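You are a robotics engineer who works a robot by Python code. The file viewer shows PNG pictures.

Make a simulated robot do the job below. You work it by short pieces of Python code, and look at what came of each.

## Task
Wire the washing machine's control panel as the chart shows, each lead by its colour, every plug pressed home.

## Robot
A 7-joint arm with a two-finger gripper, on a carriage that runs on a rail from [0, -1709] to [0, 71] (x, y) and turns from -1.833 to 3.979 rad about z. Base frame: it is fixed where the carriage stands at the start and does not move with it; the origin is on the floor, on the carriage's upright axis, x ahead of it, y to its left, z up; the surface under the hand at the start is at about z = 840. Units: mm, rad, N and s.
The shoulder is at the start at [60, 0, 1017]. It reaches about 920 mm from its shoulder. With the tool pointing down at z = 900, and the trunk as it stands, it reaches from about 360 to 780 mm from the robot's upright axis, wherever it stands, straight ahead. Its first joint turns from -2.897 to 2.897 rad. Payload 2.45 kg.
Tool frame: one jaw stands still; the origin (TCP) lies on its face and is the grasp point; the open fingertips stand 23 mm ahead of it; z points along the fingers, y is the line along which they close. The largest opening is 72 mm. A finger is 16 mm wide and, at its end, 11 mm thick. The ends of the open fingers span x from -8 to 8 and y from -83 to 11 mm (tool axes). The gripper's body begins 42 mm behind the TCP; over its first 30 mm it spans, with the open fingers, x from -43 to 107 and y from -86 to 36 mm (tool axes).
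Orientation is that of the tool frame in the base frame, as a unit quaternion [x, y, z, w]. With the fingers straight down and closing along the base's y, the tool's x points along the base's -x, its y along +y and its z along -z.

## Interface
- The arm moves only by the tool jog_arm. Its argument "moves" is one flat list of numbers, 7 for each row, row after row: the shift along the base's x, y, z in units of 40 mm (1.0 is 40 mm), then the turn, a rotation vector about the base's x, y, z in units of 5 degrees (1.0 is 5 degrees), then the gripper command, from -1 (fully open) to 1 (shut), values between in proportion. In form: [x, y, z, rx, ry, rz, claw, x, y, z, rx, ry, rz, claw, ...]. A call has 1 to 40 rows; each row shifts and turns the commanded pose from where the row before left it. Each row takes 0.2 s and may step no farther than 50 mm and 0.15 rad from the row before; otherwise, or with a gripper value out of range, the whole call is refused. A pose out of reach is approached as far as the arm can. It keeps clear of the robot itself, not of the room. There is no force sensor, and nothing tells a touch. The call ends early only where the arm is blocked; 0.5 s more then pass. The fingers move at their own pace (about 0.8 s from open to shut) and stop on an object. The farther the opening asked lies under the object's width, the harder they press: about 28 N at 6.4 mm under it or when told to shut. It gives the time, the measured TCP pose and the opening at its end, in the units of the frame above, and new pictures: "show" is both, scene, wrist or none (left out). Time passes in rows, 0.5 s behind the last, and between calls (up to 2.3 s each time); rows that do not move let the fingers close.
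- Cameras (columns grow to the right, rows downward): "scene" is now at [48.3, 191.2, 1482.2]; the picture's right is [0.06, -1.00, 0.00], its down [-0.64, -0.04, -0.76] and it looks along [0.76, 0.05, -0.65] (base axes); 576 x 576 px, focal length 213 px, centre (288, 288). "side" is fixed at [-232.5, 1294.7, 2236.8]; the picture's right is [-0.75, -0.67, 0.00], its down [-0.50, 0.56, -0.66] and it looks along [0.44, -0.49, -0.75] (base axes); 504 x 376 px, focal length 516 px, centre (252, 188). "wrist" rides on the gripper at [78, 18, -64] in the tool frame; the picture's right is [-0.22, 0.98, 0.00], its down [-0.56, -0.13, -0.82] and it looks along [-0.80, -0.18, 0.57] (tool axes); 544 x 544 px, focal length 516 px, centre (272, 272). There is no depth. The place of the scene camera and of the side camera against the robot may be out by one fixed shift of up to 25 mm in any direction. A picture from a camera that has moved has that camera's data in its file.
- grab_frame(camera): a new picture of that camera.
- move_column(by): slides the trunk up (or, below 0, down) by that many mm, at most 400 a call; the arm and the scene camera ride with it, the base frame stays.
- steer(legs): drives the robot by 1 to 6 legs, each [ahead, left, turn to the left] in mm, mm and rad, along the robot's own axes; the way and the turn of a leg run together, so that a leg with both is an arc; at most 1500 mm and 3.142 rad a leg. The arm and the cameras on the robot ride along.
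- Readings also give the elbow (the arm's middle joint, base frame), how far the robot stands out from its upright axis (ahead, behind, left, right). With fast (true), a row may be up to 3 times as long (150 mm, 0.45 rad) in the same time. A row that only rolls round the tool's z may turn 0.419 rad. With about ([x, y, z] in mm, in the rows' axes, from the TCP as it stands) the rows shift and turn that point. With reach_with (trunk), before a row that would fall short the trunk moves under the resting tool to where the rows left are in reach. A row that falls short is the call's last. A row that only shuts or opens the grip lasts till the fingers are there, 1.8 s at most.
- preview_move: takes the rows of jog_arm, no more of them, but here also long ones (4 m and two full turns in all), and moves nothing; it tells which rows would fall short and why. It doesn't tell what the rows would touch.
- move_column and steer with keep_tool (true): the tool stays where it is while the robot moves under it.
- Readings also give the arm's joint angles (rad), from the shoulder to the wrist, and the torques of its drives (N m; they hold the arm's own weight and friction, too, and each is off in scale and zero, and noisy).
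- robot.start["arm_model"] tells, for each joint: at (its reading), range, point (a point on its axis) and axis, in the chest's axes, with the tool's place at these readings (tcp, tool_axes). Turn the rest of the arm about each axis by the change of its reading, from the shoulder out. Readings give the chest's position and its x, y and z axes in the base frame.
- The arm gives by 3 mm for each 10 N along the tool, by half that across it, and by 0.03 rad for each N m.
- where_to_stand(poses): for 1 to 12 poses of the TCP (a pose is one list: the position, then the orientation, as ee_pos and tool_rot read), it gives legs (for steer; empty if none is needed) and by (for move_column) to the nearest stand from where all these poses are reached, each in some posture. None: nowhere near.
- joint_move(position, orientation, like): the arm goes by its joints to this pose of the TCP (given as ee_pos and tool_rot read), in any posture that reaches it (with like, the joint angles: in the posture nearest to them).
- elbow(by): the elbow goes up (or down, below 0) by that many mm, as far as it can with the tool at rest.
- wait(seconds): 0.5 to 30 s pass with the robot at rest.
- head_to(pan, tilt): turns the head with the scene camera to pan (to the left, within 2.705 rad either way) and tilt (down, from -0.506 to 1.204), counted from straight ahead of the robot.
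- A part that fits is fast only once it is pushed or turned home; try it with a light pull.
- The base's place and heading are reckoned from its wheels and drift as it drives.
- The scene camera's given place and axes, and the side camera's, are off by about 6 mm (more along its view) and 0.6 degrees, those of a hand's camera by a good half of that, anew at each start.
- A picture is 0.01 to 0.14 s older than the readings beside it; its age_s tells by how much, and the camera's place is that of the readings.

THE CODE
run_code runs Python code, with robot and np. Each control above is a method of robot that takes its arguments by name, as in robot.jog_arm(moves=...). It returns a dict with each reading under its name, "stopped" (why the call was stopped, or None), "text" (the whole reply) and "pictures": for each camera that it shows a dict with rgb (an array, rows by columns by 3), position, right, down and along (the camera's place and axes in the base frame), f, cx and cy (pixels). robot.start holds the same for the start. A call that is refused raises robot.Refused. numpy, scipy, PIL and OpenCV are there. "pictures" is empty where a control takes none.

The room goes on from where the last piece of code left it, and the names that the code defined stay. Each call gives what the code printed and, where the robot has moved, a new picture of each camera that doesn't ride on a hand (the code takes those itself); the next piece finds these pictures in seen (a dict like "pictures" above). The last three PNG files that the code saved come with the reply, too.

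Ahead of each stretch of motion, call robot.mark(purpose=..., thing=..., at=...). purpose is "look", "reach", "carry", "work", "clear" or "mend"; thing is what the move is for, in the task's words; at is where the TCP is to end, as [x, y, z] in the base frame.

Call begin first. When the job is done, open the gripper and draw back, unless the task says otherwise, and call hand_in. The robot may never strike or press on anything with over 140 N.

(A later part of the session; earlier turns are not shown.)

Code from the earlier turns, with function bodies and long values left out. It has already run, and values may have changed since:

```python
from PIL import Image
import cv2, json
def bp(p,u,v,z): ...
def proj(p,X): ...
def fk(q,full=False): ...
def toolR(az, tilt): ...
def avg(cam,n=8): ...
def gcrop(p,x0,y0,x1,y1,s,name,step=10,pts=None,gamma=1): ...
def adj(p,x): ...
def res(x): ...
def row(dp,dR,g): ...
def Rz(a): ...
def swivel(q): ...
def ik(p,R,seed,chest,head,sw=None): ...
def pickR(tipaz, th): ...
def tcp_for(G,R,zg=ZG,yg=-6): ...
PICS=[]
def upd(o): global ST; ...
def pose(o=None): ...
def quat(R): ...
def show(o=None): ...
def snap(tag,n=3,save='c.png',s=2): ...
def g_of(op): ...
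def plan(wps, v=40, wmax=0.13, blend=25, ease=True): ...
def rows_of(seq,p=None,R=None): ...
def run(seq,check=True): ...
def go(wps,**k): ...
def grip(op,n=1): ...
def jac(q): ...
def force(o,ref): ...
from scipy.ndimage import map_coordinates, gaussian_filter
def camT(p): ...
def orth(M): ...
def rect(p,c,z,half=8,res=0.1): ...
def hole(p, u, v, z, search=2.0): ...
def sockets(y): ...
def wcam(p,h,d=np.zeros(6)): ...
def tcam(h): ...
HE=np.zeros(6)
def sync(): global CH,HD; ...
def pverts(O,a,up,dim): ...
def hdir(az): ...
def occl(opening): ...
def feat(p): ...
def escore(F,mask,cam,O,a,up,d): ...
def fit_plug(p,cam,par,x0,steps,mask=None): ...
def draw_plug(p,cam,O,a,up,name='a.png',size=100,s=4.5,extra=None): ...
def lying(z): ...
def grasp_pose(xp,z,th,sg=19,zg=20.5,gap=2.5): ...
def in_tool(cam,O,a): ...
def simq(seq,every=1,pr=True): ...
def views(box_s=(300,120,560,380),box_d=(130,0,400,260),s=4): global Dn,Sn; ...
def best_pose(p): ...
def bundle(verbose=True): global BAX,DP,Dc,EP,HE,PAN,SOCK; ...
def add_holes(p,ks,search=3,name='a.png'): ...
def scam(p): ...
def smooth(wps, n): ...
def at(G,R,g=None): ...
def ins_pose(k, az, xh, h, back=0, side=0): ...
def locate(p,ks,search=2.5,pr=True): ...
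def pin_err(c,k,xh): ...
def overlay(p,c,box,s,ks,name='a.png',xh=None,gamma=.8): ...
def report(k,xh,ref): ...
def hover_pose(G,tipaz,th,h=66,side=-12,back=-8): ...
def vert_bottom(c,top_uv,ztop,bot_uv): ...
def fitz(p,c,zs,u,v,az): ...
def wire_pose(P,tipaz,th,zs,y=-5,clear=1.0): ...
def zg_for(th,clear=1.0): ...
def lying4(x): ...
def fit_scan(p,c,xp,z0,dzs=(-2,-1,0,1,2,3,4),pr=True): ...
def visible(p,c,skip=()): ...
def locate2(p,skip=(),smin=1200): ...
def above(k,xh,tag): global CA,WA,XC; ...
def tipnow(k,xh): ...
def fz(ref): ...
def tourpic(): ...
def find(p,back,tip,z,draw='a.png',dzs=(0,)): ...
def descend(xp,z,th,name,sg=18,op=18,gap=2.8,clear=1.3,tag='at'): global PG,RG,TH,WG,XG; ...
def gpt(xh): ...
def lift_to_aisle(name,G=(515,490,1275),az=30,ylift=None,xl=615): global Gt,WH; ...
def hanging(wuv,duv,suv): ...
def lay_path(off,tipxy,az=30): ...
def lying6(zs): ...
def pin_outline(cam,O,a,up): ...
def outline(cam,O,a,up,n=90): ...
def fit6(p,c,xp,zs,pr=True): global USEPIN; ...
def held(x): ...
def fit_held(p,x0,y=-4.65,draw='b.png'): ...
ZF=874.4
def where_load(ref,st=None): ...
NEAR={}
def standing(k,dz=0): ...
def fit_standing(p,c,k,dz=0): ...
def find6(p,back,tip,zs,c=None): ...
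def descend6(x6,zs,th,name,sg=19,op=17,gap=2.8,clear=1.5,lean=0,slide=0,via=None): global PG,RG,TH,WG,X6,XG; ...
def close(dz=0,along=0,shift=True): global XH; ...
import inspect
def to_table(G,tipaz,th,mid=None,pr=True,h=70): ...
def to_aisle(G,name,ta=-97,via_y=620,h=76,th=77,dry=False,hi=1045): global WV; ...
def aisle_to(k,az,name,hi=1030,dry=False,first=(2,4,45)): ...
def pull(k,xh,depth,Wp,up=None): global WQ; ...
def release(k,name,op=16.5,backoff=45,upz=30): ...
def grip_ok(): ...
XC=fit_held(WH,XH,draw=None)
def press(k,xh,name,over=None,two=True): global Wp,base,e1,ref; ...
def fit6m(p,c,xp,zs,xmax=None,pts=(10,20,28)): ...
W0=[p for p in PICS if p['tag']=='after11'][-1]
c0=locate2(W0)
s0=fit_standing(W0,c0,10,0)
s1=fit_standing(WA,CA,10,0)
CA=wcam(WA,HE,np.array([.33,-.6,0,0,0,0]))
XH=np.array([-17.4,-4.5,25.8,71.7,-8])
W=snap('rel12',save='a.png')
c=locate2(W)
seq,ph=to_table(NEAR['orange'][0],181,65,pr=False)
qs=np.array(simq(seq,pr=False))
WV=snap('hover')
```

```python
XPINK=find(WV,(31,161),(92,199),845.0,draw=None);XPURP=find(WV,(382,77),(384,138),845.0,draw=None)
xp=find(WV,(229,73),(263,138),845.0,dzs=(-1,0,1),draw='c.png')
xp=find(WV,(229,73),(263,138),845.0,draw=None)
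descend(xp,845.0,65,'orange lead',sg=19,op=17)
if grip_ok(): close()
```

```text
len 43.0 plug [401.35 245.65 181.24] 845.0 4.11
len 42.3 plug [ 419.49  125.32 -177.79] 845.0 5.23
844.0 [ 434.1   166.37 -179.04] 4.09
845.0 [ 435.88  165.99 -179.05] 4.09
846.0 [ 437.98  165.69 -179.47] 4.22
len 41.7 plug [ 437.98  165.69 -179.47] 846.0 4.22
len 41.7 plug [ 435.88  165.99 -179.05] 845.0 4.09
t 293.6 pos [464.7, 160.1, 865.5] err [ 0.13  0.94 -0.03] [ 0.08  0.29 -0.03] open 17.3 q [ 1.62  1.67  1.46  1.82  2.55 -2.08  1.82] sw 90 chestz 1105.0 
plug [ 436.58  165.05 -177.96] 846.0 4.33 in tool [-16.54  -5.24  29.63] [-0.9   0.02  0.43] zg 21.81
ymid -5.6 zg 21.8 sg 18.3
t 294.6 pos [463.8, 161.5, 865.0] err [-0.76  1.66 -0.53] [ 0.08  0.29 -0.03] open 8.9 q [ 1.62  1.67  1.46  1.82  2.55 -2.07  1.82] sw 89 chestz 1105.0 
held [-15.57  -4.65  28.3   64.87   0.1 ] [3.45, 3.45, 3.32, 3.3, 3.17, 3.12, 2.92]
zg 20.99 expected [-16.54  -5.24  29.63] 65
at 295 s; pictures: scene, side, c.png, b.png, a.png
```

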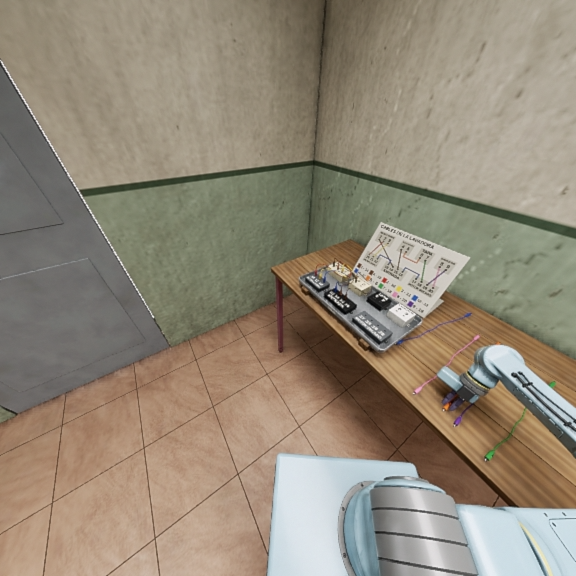

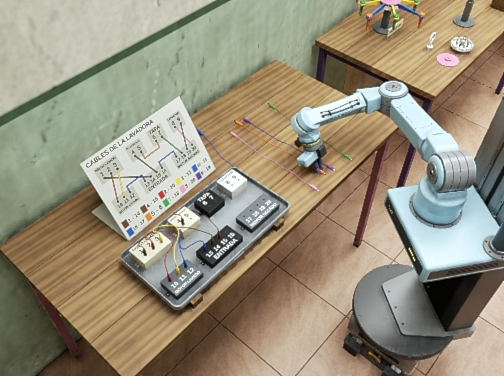

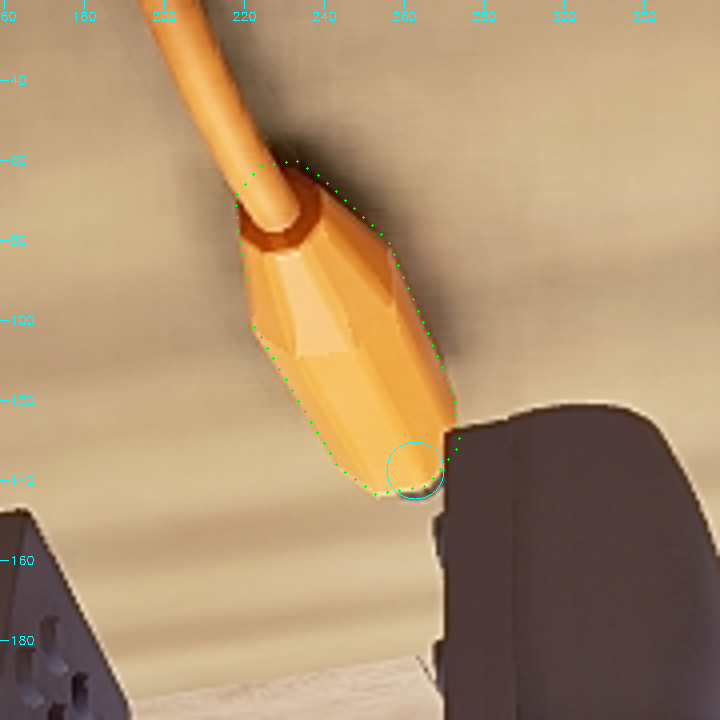

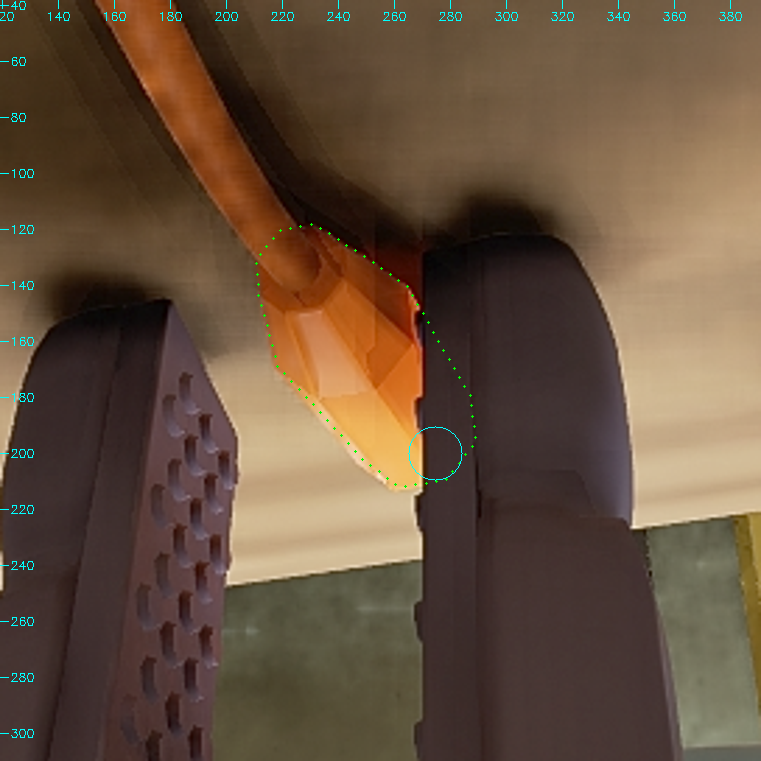

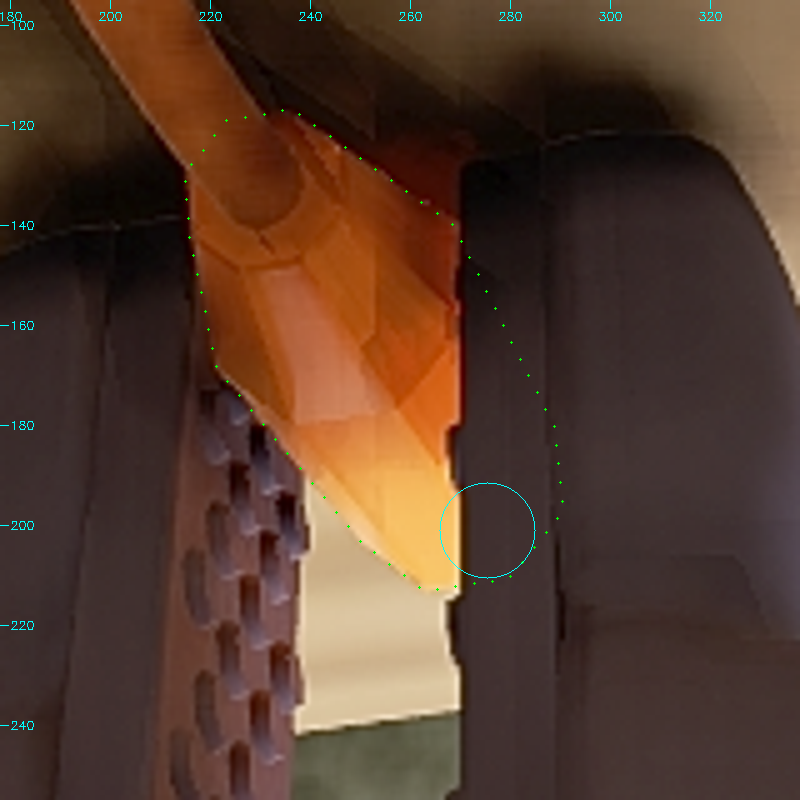

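```python
lift_to_aisle('orange lead',G=(528,428,1282),az=30,ylift=166,xl=620)
upd(robot.wait(seconds=3))
WH=snap('over_aisle',n=1);views(box_s=(360,230,460,350),box_d=(200,140,300,240),s=6)
XC=fit_held(WH,XH,draw=None)
```

```text
t 300.3 pos [512.6, 415.8, 1290.5] err [-1.27  1.33 -0.41] [-0.13  0.06  0.43] open 8.9 q [ 1.31  1.1   1.97  1.94  1.56 -1.53  1.68] sw 83 chestz 1095.4 
held [-16.46  -4.65  28.6   66.02   1.79] [4.11, 4.04, 3.96, 3.86, 3.85, 3.73, 3.73]
at 310 s; pictures: scene, side, c.png, a.png, b.png
```

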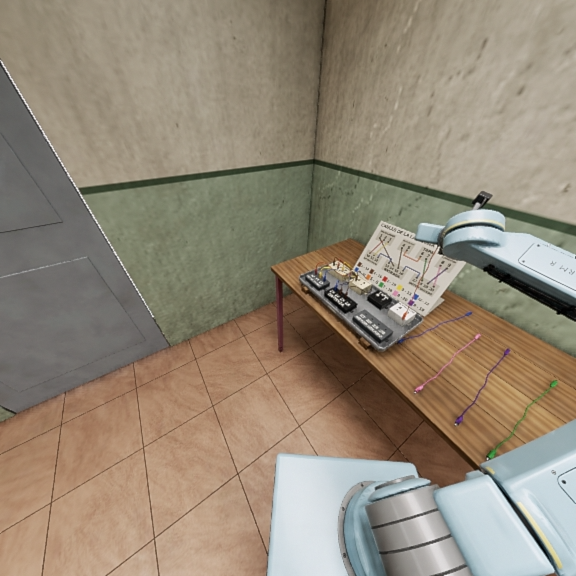

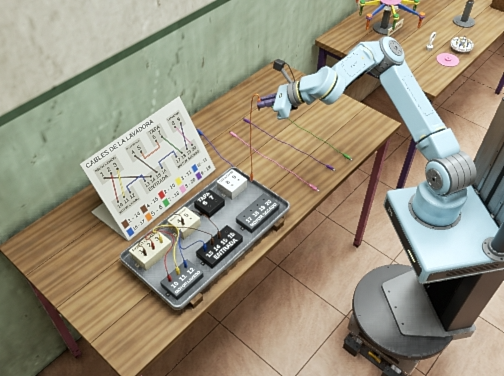

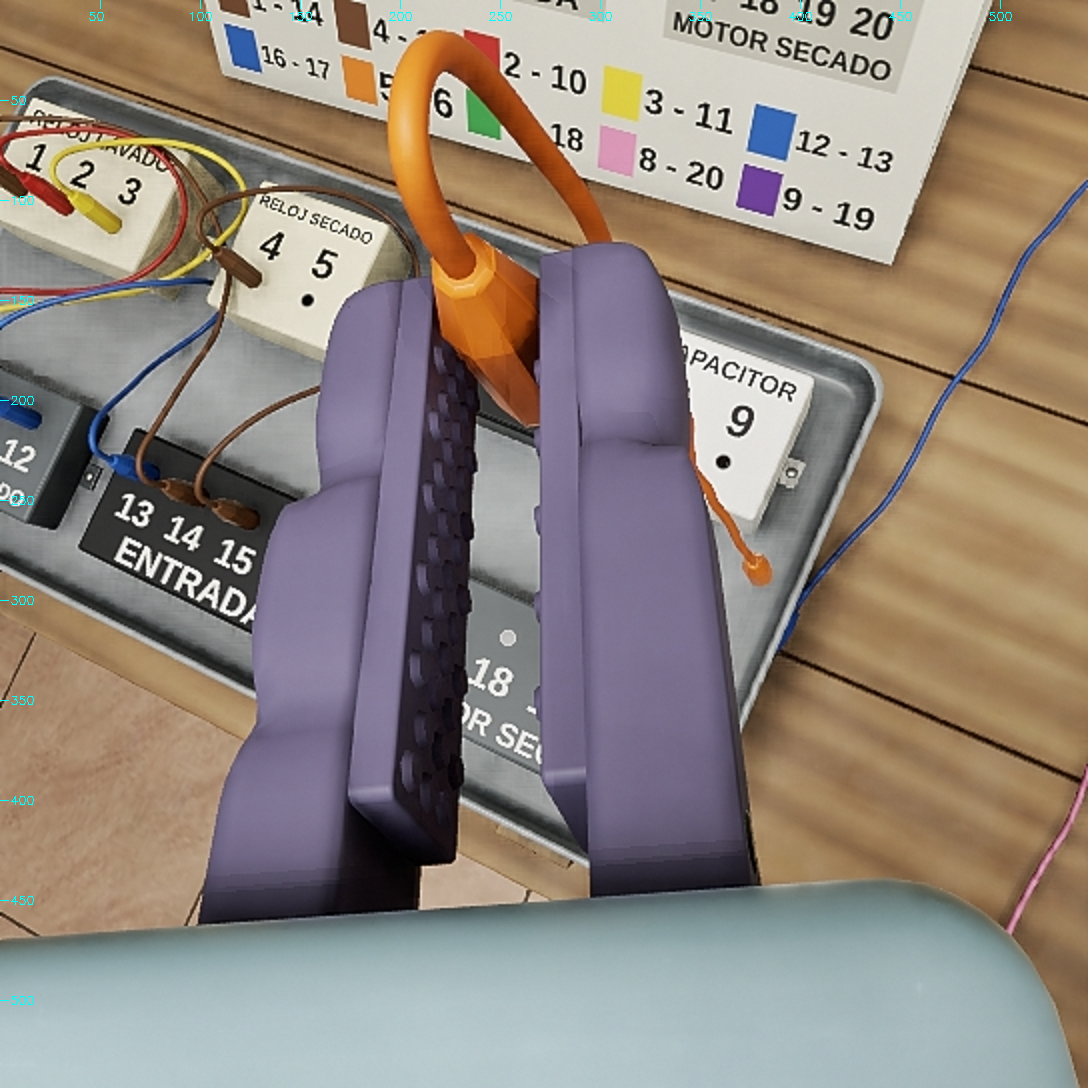

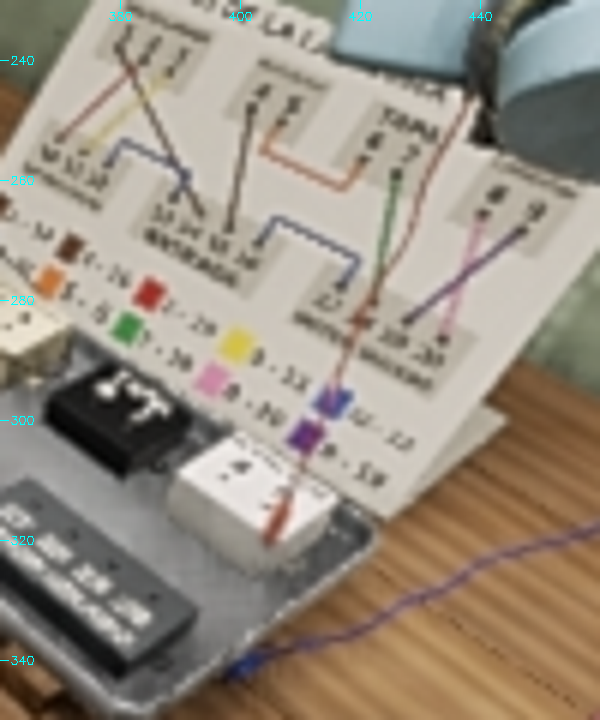

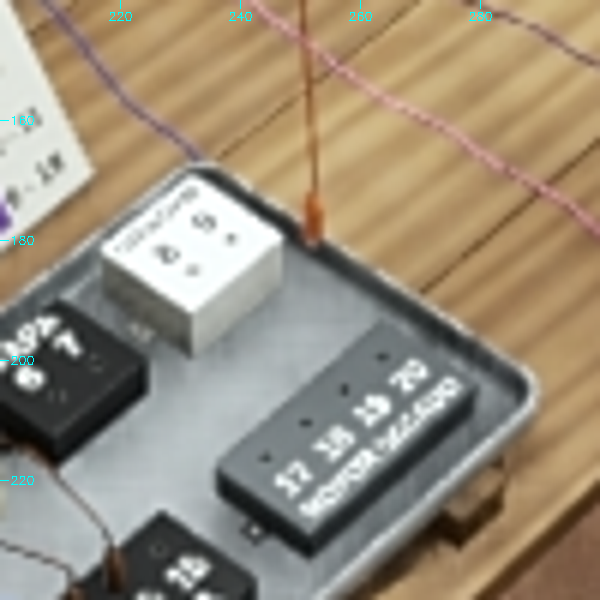

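```python
XH=(XH+XC)/2;Gt=gpt(XH)
off=hanging((379,285),(252.3,176.7),(406,317.5))
wp,R1,(x,y,zt)=lay_path(off,(555,422),az=30);print(x,y,zt)
pI,RI=ins_pose(5,32,XH,7)
wp+=[(at([545,550,1158],R1),R1,0,36),(at([560,625,1108],R1),R1,0,36),(at([594,668,1045],RI),RI,0,36),(pI+[0,0,35],RI,0,30),(pI,RI,0,12)]
seq=plan(wp);qs=np.array(simq(seq,4));assert qs[:,6].max()<2.9
robot.mark(purpose='carry',thing='orange plug to socket 5',at=[float(v) for v in pI])
run(seq);above(5,XH,'above5');views(box_s=(320,230,440,350),box_d=(130,160,300,300),s=5)
```

```text
hanging [556.3 419.7 946.2] [array([-10. ,  -4.3]), array([ 0.7, -0.2]), array([1.8, 1.2])] offset [  28.19   -8.37 -335.74]
526.8116255071112 430.36568139987236 1234.143924643397
0 [ 513.59  414.32 1284.04] [ 1.31  1.11  1.96  1.95  1.54 -1.53  1.7 ] 0.0 0.02 
4 [ 512.95  425.78 1233.45] [ 1.28  1.17  1.89  2.03  1.42 -1.55  1.8 ] 0.0 0.03 
8 [ 526.49  515.22 1176.27] [ 1.04  1.26  1.73  1.89  1.27 -1.59  1.87] 0.0 0.08 
12 [ 556.7   624.95 1096.64] [ 0.77  1.39  1.56  1.57  1.05 -1.44  1.83] 0.0 0.08 
16 [585.38 656.46 991.64] [ 0.7   1.54  1.44  1.4   0.82 -1.25  1.81] 0.0 0.04 
19 [585.38 656.46 962.14] [ 0.69  1.58  1.42  1.39  0.77 -1.23  1.84] 0.0 0.01 
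t 314.9 pos [584.4, 657.7, 961.5] err [-0.98  1.24 -0.64] [-0.03  0.08  0.01] open 8.9 q [ 0.69  1.62  1.47  1.38  0.75 -1.25  1.8 ] sw 87 chestz 1098.7 
held [-13.35  -4.65  28.22  61.76   5.52] [4.3, 4.17, 3.99, 3.96, 3.96, 3.89, 3.79]
pin err (array([-0.12,  2.14,  8.96]), array([2.96, 1.91])) with earlier fit [-1.44  1.32  6.42]
at 318 s; pictures: scene, side, c.png, a.png, b.png
```

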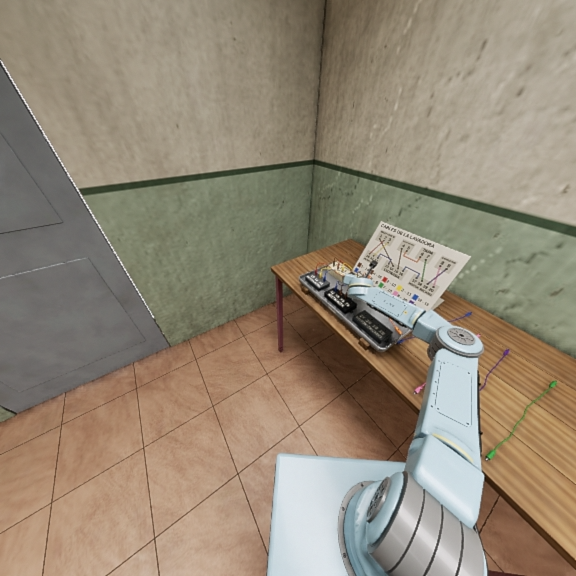

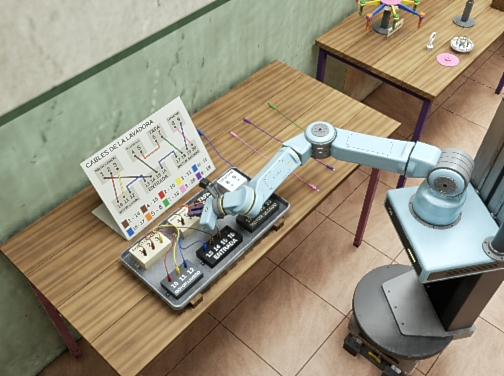

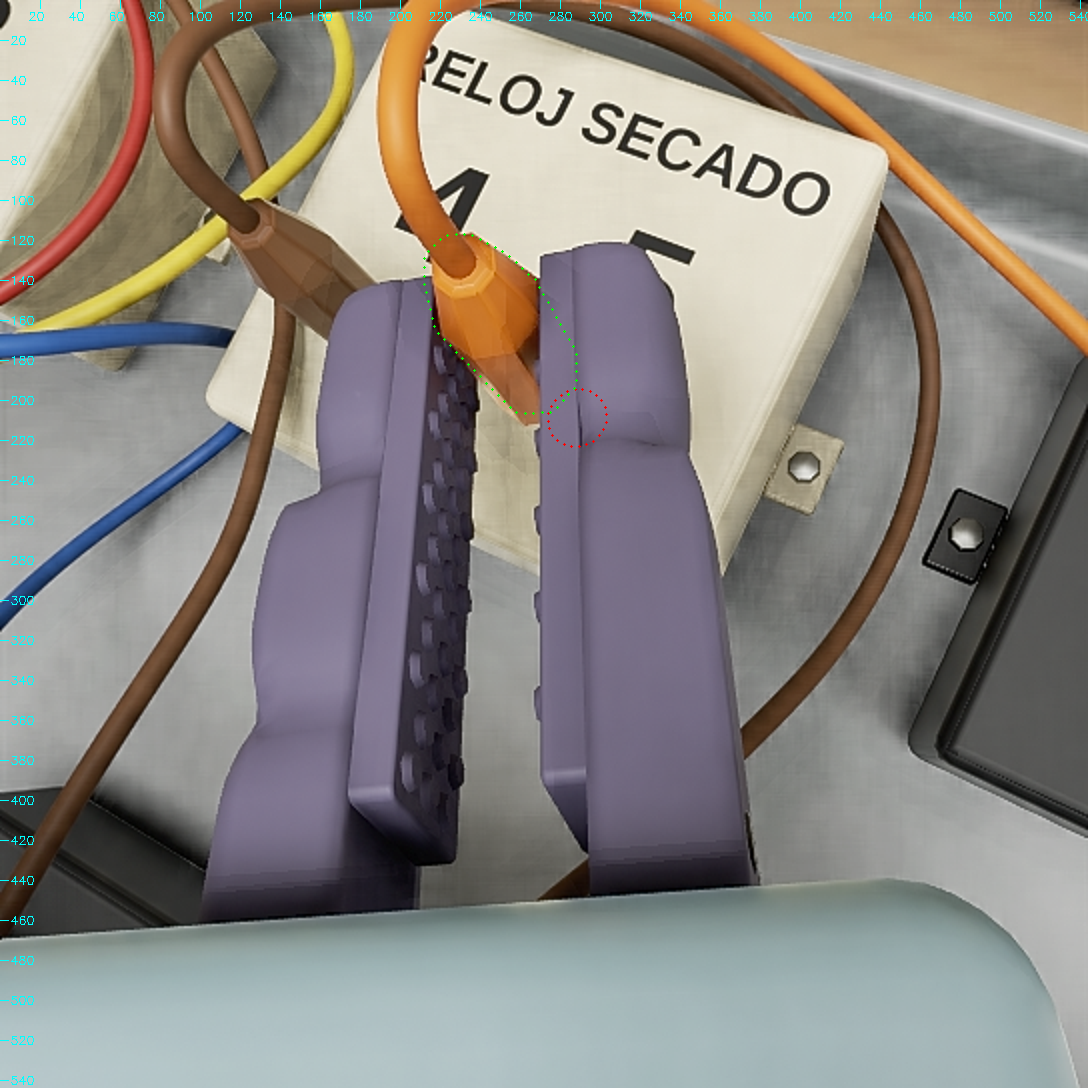

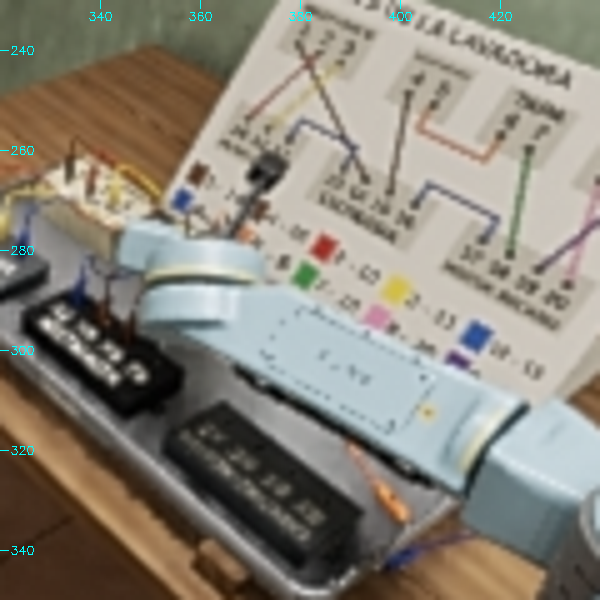

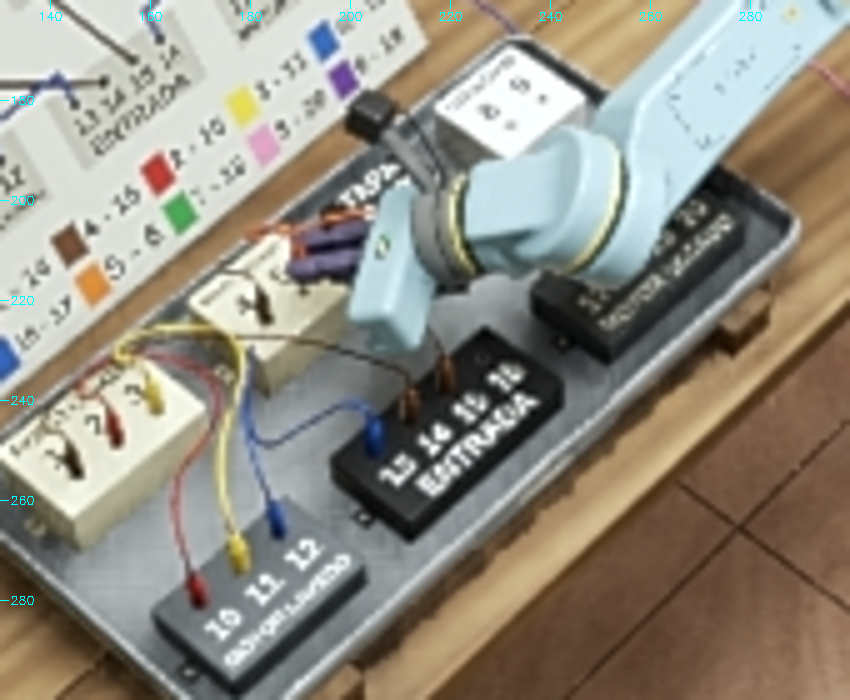

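```python
def warp(p,c,box,z,res=.2):
    xs=np.arange(box[0],box[1],res);ys=np.arange(box[2],box[3],res);X,Y=np.meshgrid(xs,ys,indexing='ij')
    uv=proj(c,np.stack([X,Y,np.full_like(X,z)],-1)).astype(np.float32)
    return cv2.remap(np.asarray(p['rgb'],np.float32),uv[...,0]-.5,uv[...,1]-.5,cv2.INTER_LINEAR)
def reg(p,c,pr_,cr,box,z,m=4,res=.2,save='a.png'):
    A=warp(pr_,cr,box,z,res);B=warp(p,c,(box[0]-m,box[1]+m,box[2]-m,box[3]+m),z,res)
    g=lambda I:I.mean(2)-gaussian_filter(I.mean(2),10)
    r=cv2.matchTemplate(g(B),g(A),cv2.TM_CCOEFF_NORMED);i,j=np.unravel_index(r.argmax(),r.shape);s=np.array([i*res-m,j*res-m])
    if save:
        Bc=B[i:i+A.shape[0],j:j+A.shape[1]];Image.fromarray(np.clip(np.vstack([A[::-1,::-1],Bc[::-1,::-1]]),0,255).astype(np.uint8)).resize((A.shape[1]*3,A.shape[0]*6)).save(save)
    print('shift of the world as seen',s,'score',r.max().round(2));return s
pic=lambda tag:[p for p in PICS if p['tag']==tag][-1]
P4=pic('above4');c4=locate2(P4)
print(bp(CA,290,72,918.75),bp(CA,420,105,918.75))
s=reg(WA,CA,P4,c4,(624,640,655,695),918.75)
P5=pic('rel4');c5=locate2(P5);s2=reg(WA,CA,P5,c5,(624,636,655,672),918.75,save=None)
print(fit_standing(WA,CA,4),fit_standing(P5,c5,4))
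overlay(WA,CA,(190,90,320,240),5,[5],'b.png',xh=XH);
```

```text
hole 5 [ 0.05 -0.36] 8746 
[635.7  688.1  918.75] [639.1  650.51 918.75]
shift of the world as seen [-0.4 -0.4] score 0.82
 hole 5 [-0.41  0.18] 9675 
shift of the world as seen [-0.2 -0.4] score 0.94
(array([-0.69,  0.61, 34.84,  0.23, -3.57]), np.float64(4.641718864906732)) (array([  0.32,   1.22, -16.52,   1.82,  -4.49]), np.float64(4.960935478878511))
at 318 s; pictures: a.png, b.png
```

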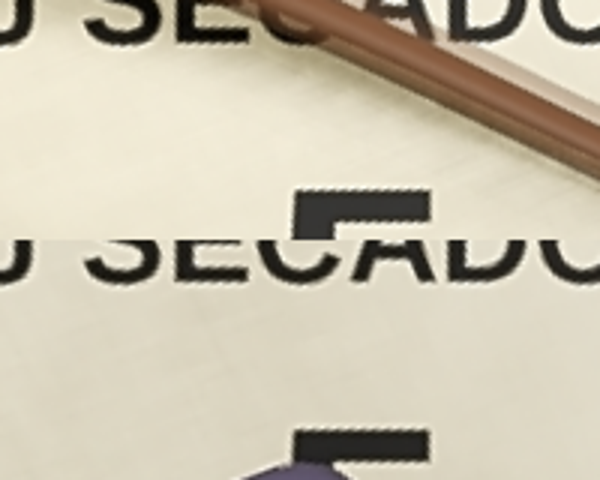

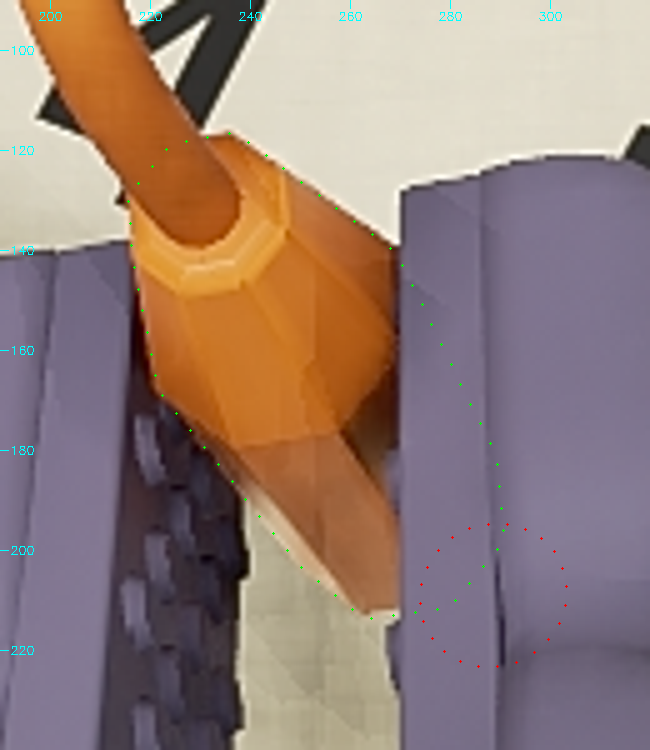

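```python
CA=wcam(WA,HE,np.array([.35,.4,0,0,0,0]));print(pin_err(CA,5,XH))
ok=press(5,XH,'orange',two=True)
```

```text
(array([-1.09,  1.72,  6.42]), array([-0.16, -0.05]))
t 318.8 pos [583.7, 656.3, 950.1] err [-2.77  1.56  1.39] [ 0.2  -0.02  0.14] open 8.9 q [ 0.7   1.64  1.46  1.38  0.72 -1.23  1.81] sw 87 chestz 1098.8 
   tip [-1.7  -0.   -4.98] Fz -5.5
t 319.7 pos [584.8, 655.9, 944.1] err [-1.67  1.16  8.39] [ 0.7  -0.48  0.24] open 8.9 q [ 0.7   1.65  1.45  1.38  0.69 -1.22  1.83] sw 87 chestz 1100.3 
   tip [ -0.34  -0.07 -10.75] Fz -18.8
   by camera [ -0.19   0.2  -10.77]
t 320.4 pos [585.3, 656.3, 944.5] err [-1.17  1.56 -4.25] [-0.15  0.51  0.45] open 8.9 q [ 0.7   1.64  1.45  1.38  0.72 -1.23  1.81] sw 86 chestz 1099.3 
   up 4.6 pull Fz 6.6 tip [ -0.13   0.39 -10.29] moved 0.49 by reading 0.4
HOLDS
at 321 s; pictures: scene, side, b.png
```

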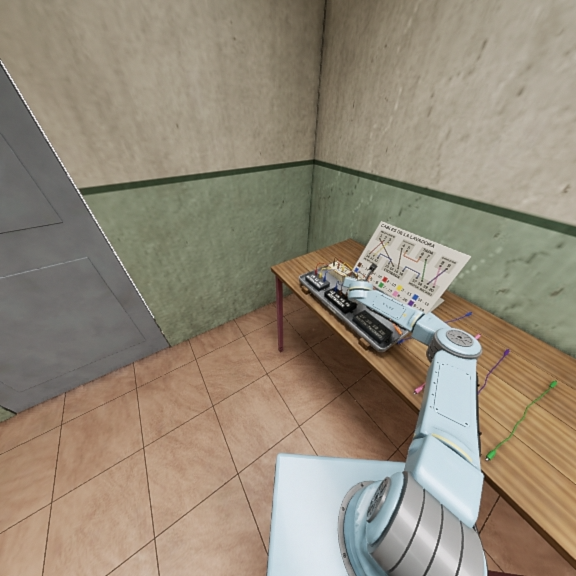

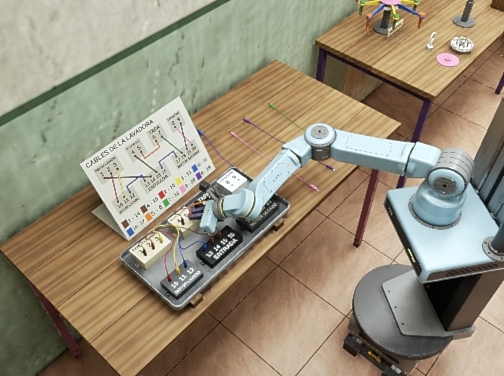

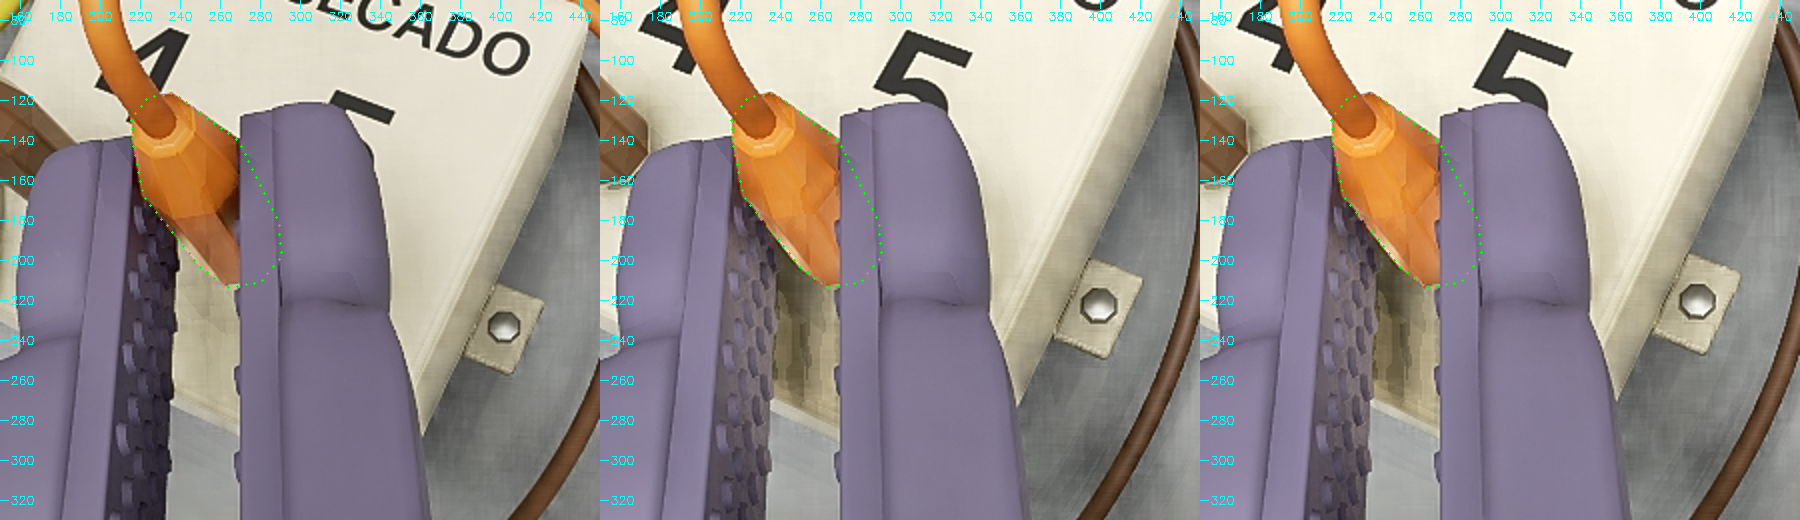

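```python
S2=scam(Sn);Gq=bp(S2,397.6+1.2,330+.5,882);print(Gq,bp(S2,395.5+1.2,327.2+.5,884),bp(S2,401.3+1.2,334+.5,878))
release(5,'orange')
W=snap('rel5',save=None);c=locate2(W)
for k in (4,5): print(k,fit_standing(W,c,k,0))
relimg=gcrop(W,0,0,544,300,1.6,None,step=50)
to_aisle((Gq[0],Gq[1]),'orange lead, second plug',ta=-103,via_y=530,hi=1030,th=76)
Image.fromarray(relimg).save('a.png')
```

```text
[545.   424.26 882.  ] [548.4  436.95 884.  ] [543.76 405.37 878.  ]
t 322.0 pos [549.8, 629.8, 977.0] err [-0.1   1.45  0.75] [-0.1  -0.01  0.38] open 16.2 q [ 0.77  1.6   1.48  1.59  0.79 -1.41  1.89] sw 87 chestz 1096.1 
 hole 6 [ 0.41 -0.36] 19784 
4 (array([ 0.62,  1.91, 20.32,  0.4 , -4.47]), np.float64(5.06664111947013))
5 (array([ -0.06,   0.43, -13.61,  -0.21,   0.  ]), np.float64(5.983783689962934))
14 j5 max 2.49 j6 -2.32 -1.28
t 325.1 pos [562.7, 456.7, 948.4] err [-2.06  0.21 -1.19] [ 0.05  0.28 -0.04] open 19.9 q [ 0.78  1.39  1.31  1.12  2.52 -2.05  0.56] sw 72 chestz 1097.7
at 325 s; pictures: scene, side, c.png, b.png, a.png
```

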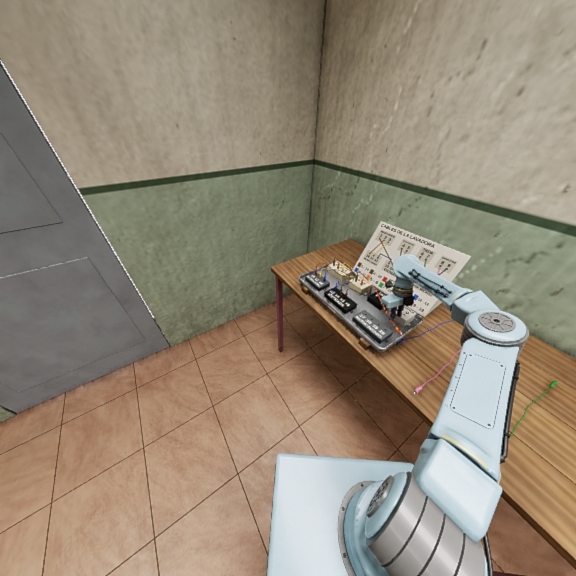

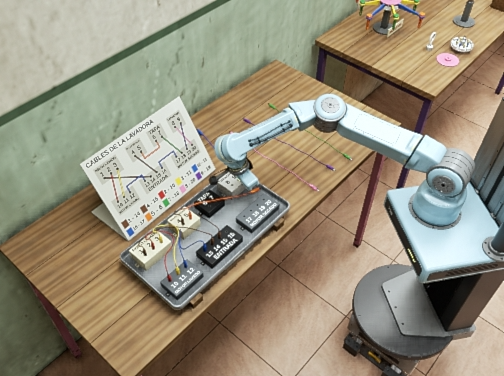

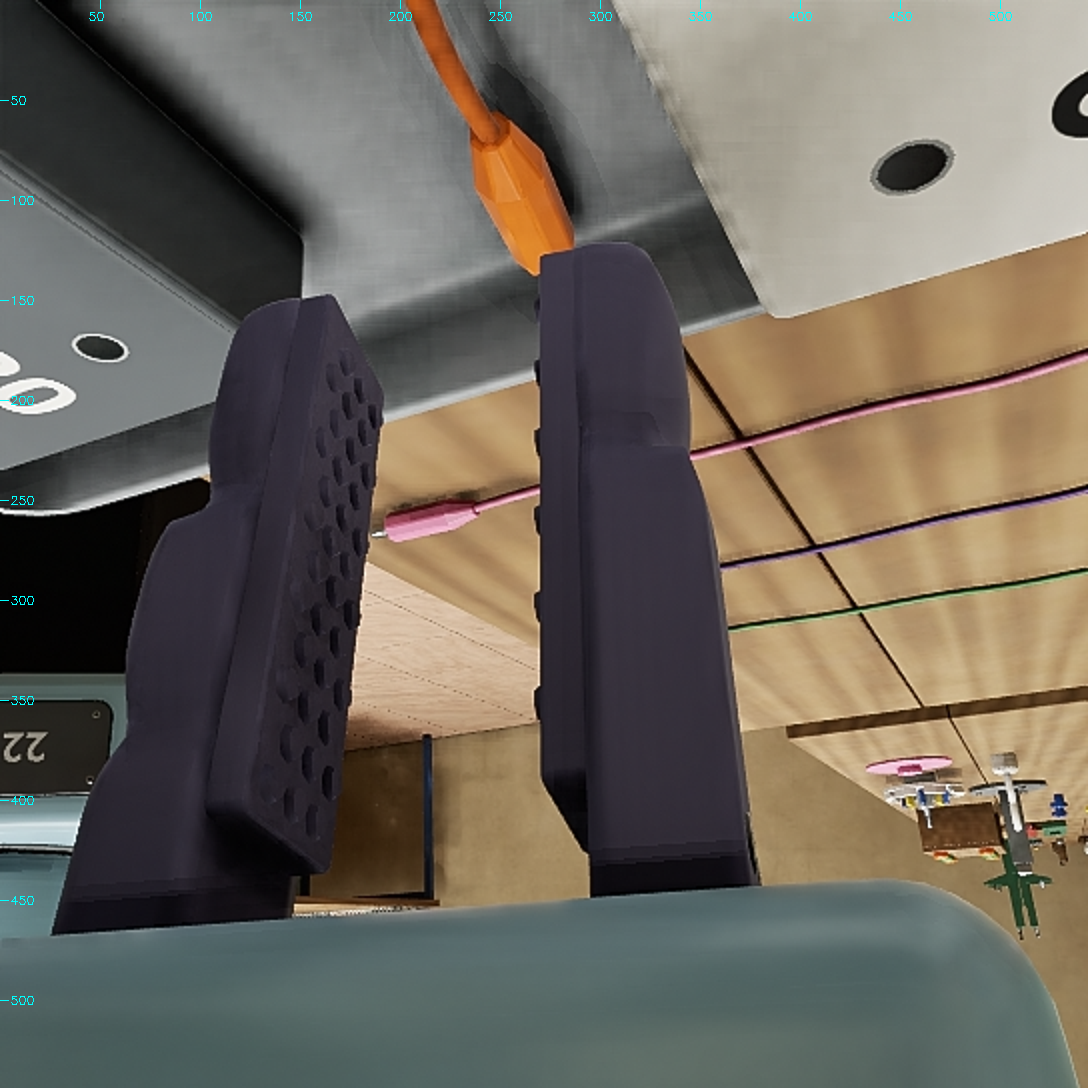

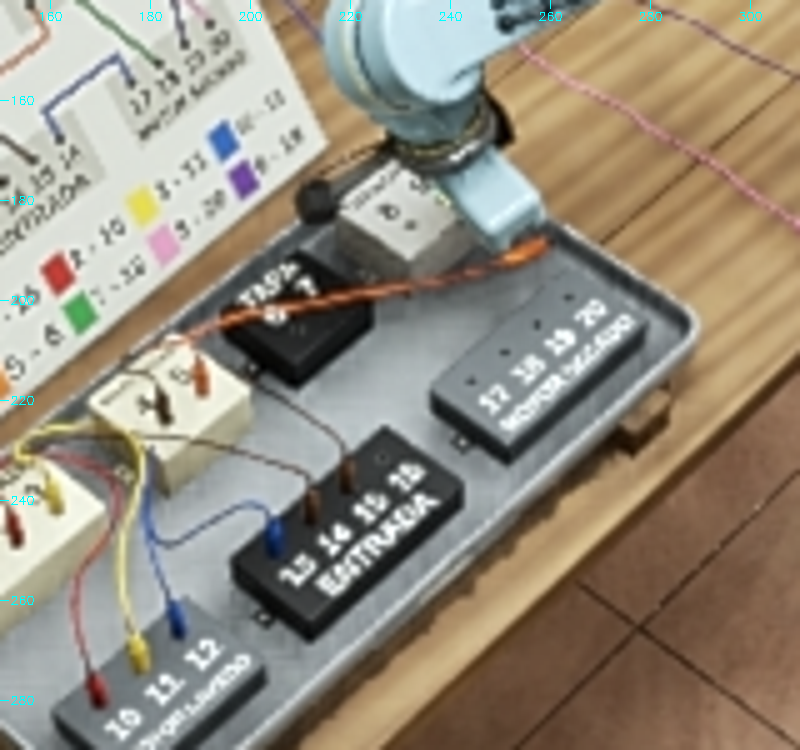

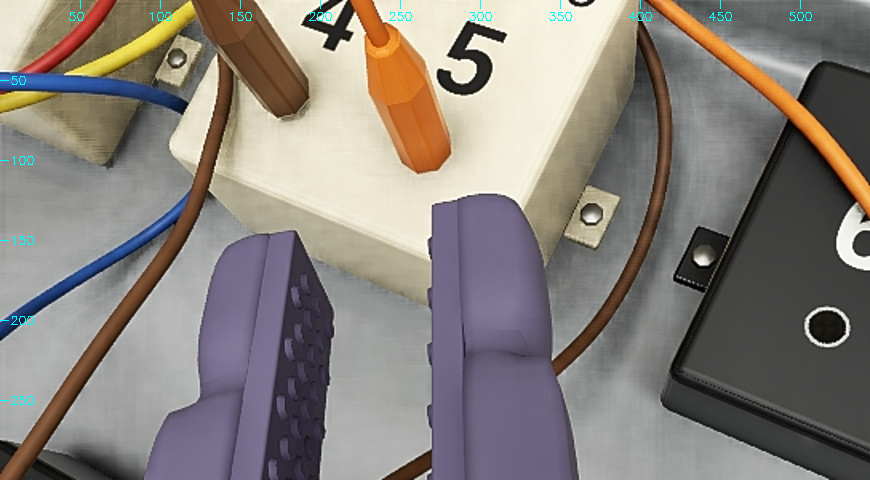

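```python
ims=[]
for tag,k in (('rel4',4),('rel5',4),('rel5',5),('rel12',10),('rel12',11),('rel15',14)):
    p=pic(tag);c=locate2(p);u,v=proj(c,SOCK[k]);u,v=int(u),int(v)
    im=gcrop(p,u-26,v-26,u+26,v+26,9,None,step=0,gamma=.8);an=np.linspace(0,2*np.pi,36)
    for uu,vv in proj(c,SOCK[k]+4.05*np.stack([np.cos(an),np.sin(an),0*an],1)): cv2.circle(im,(int((uu-u+26)*9),int((vv-v+26)*9)),1,(0,255,0),-1)
    cv2.putText(im,f'{tag} {k}',(5,20),0,.7,(0,255,255),2);ims.append(im);print(tag,k,SOCK[k]-c['position'])
Image.fromarray(np.vstack([np.hstack(ims[:3]),np.hstack(ims[3:])])).save('a.png')
```

```text
rel4 4 [  62.22   64.79 -149.77]
 hole 6 [ 0.41 -0.36] 19784 
rel5 4 [  61.02   97.9  -148.83]
 hole 6 [ 0.41 -0.36] 19784 
rel5 5 [  61.04   65.89 -148.83]
rel12 10 [  75.32  127.18 -143.47]
rel12 11 [  75.35   95.16 -143.47]
 hole 16 [ 1.02 -0.16] 21419 
rel15 14 [  75.7    95.39 -144.5 ]
at 325 s; pictures: a.png
```

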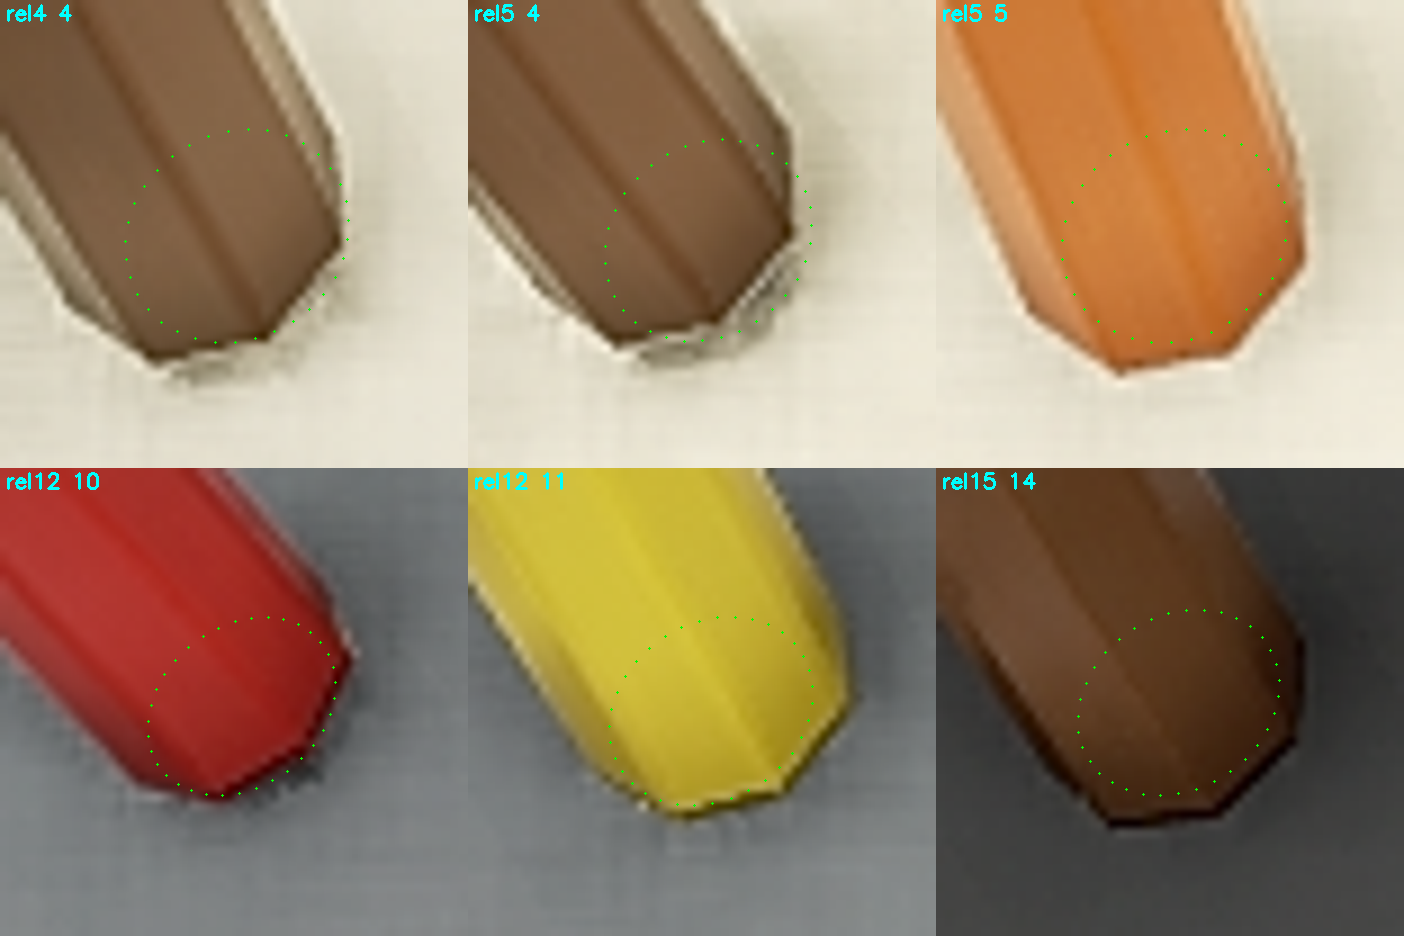

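```python
x6=find6(WV,(245,64),(277,137),ZF);print(x6)
Image.open('a.png').save('c.png')
O,a,_=lying6(ZF)(x6);G=O-19*a
assert 537<G[0]<554
descend6(x6,ZF,68,'orange lead, second plug',sg=19,op=16.5,gap=2.6)
if grip_ok(): close()
```

```text
hole 9 [-0.37  0.56] 4707 
 hole 20 [0.  0.6] 7627 
   6.25 [ 542.41  405.07 -102.15   10.2     4.  ]
   6.25 [ 542.39  405.03 -102.17   10.13    3.91]
   6.25 [ 542.41  405.05 -102.1    10.04    3.8 ]
G [546.34 423.35 882.81]
[ 542.41  405.07 -102.15   10.2     4.  ]
t 326.5 pos [553.6, 426.6, 902.8] err [-0.66  0.71  0.11] [-0.19  0.    0.15] open 16.2 q [ 0.89  1.45  1.32  1.3   2.37 -1.92  0.56] sw 74 chestz 1097.6 
plug [ 541.77  404.22 -102.06    9.11    0.15] in tool [-18.93  -6.53  28.14] [-0.93  0.    0.36] th 68.9 zg 20.84
ymid -6.5 zg 20.8 sg 20.3
t 327.6 pos [551.2, 427.9, 901.4] err [-1.46  1.67 -1.29] [-0.19  0.    0.15] open 9.3 q [ 0.89  1.45  1.32  1.31  2.37 -1.92  0.56] sw 74 chestz 1097.6 
held [-18.26  -4.65  26.9   68.45   8.91] [5.38, 5.38, 5.27, 4.99, 4.94, 4.62, 4.35]
zg 19.69 expected [-18.93  -6.53  28.14] 68.93426976178303
at 328 s; pictures: scene, side, c.png, b.png, a.png
```

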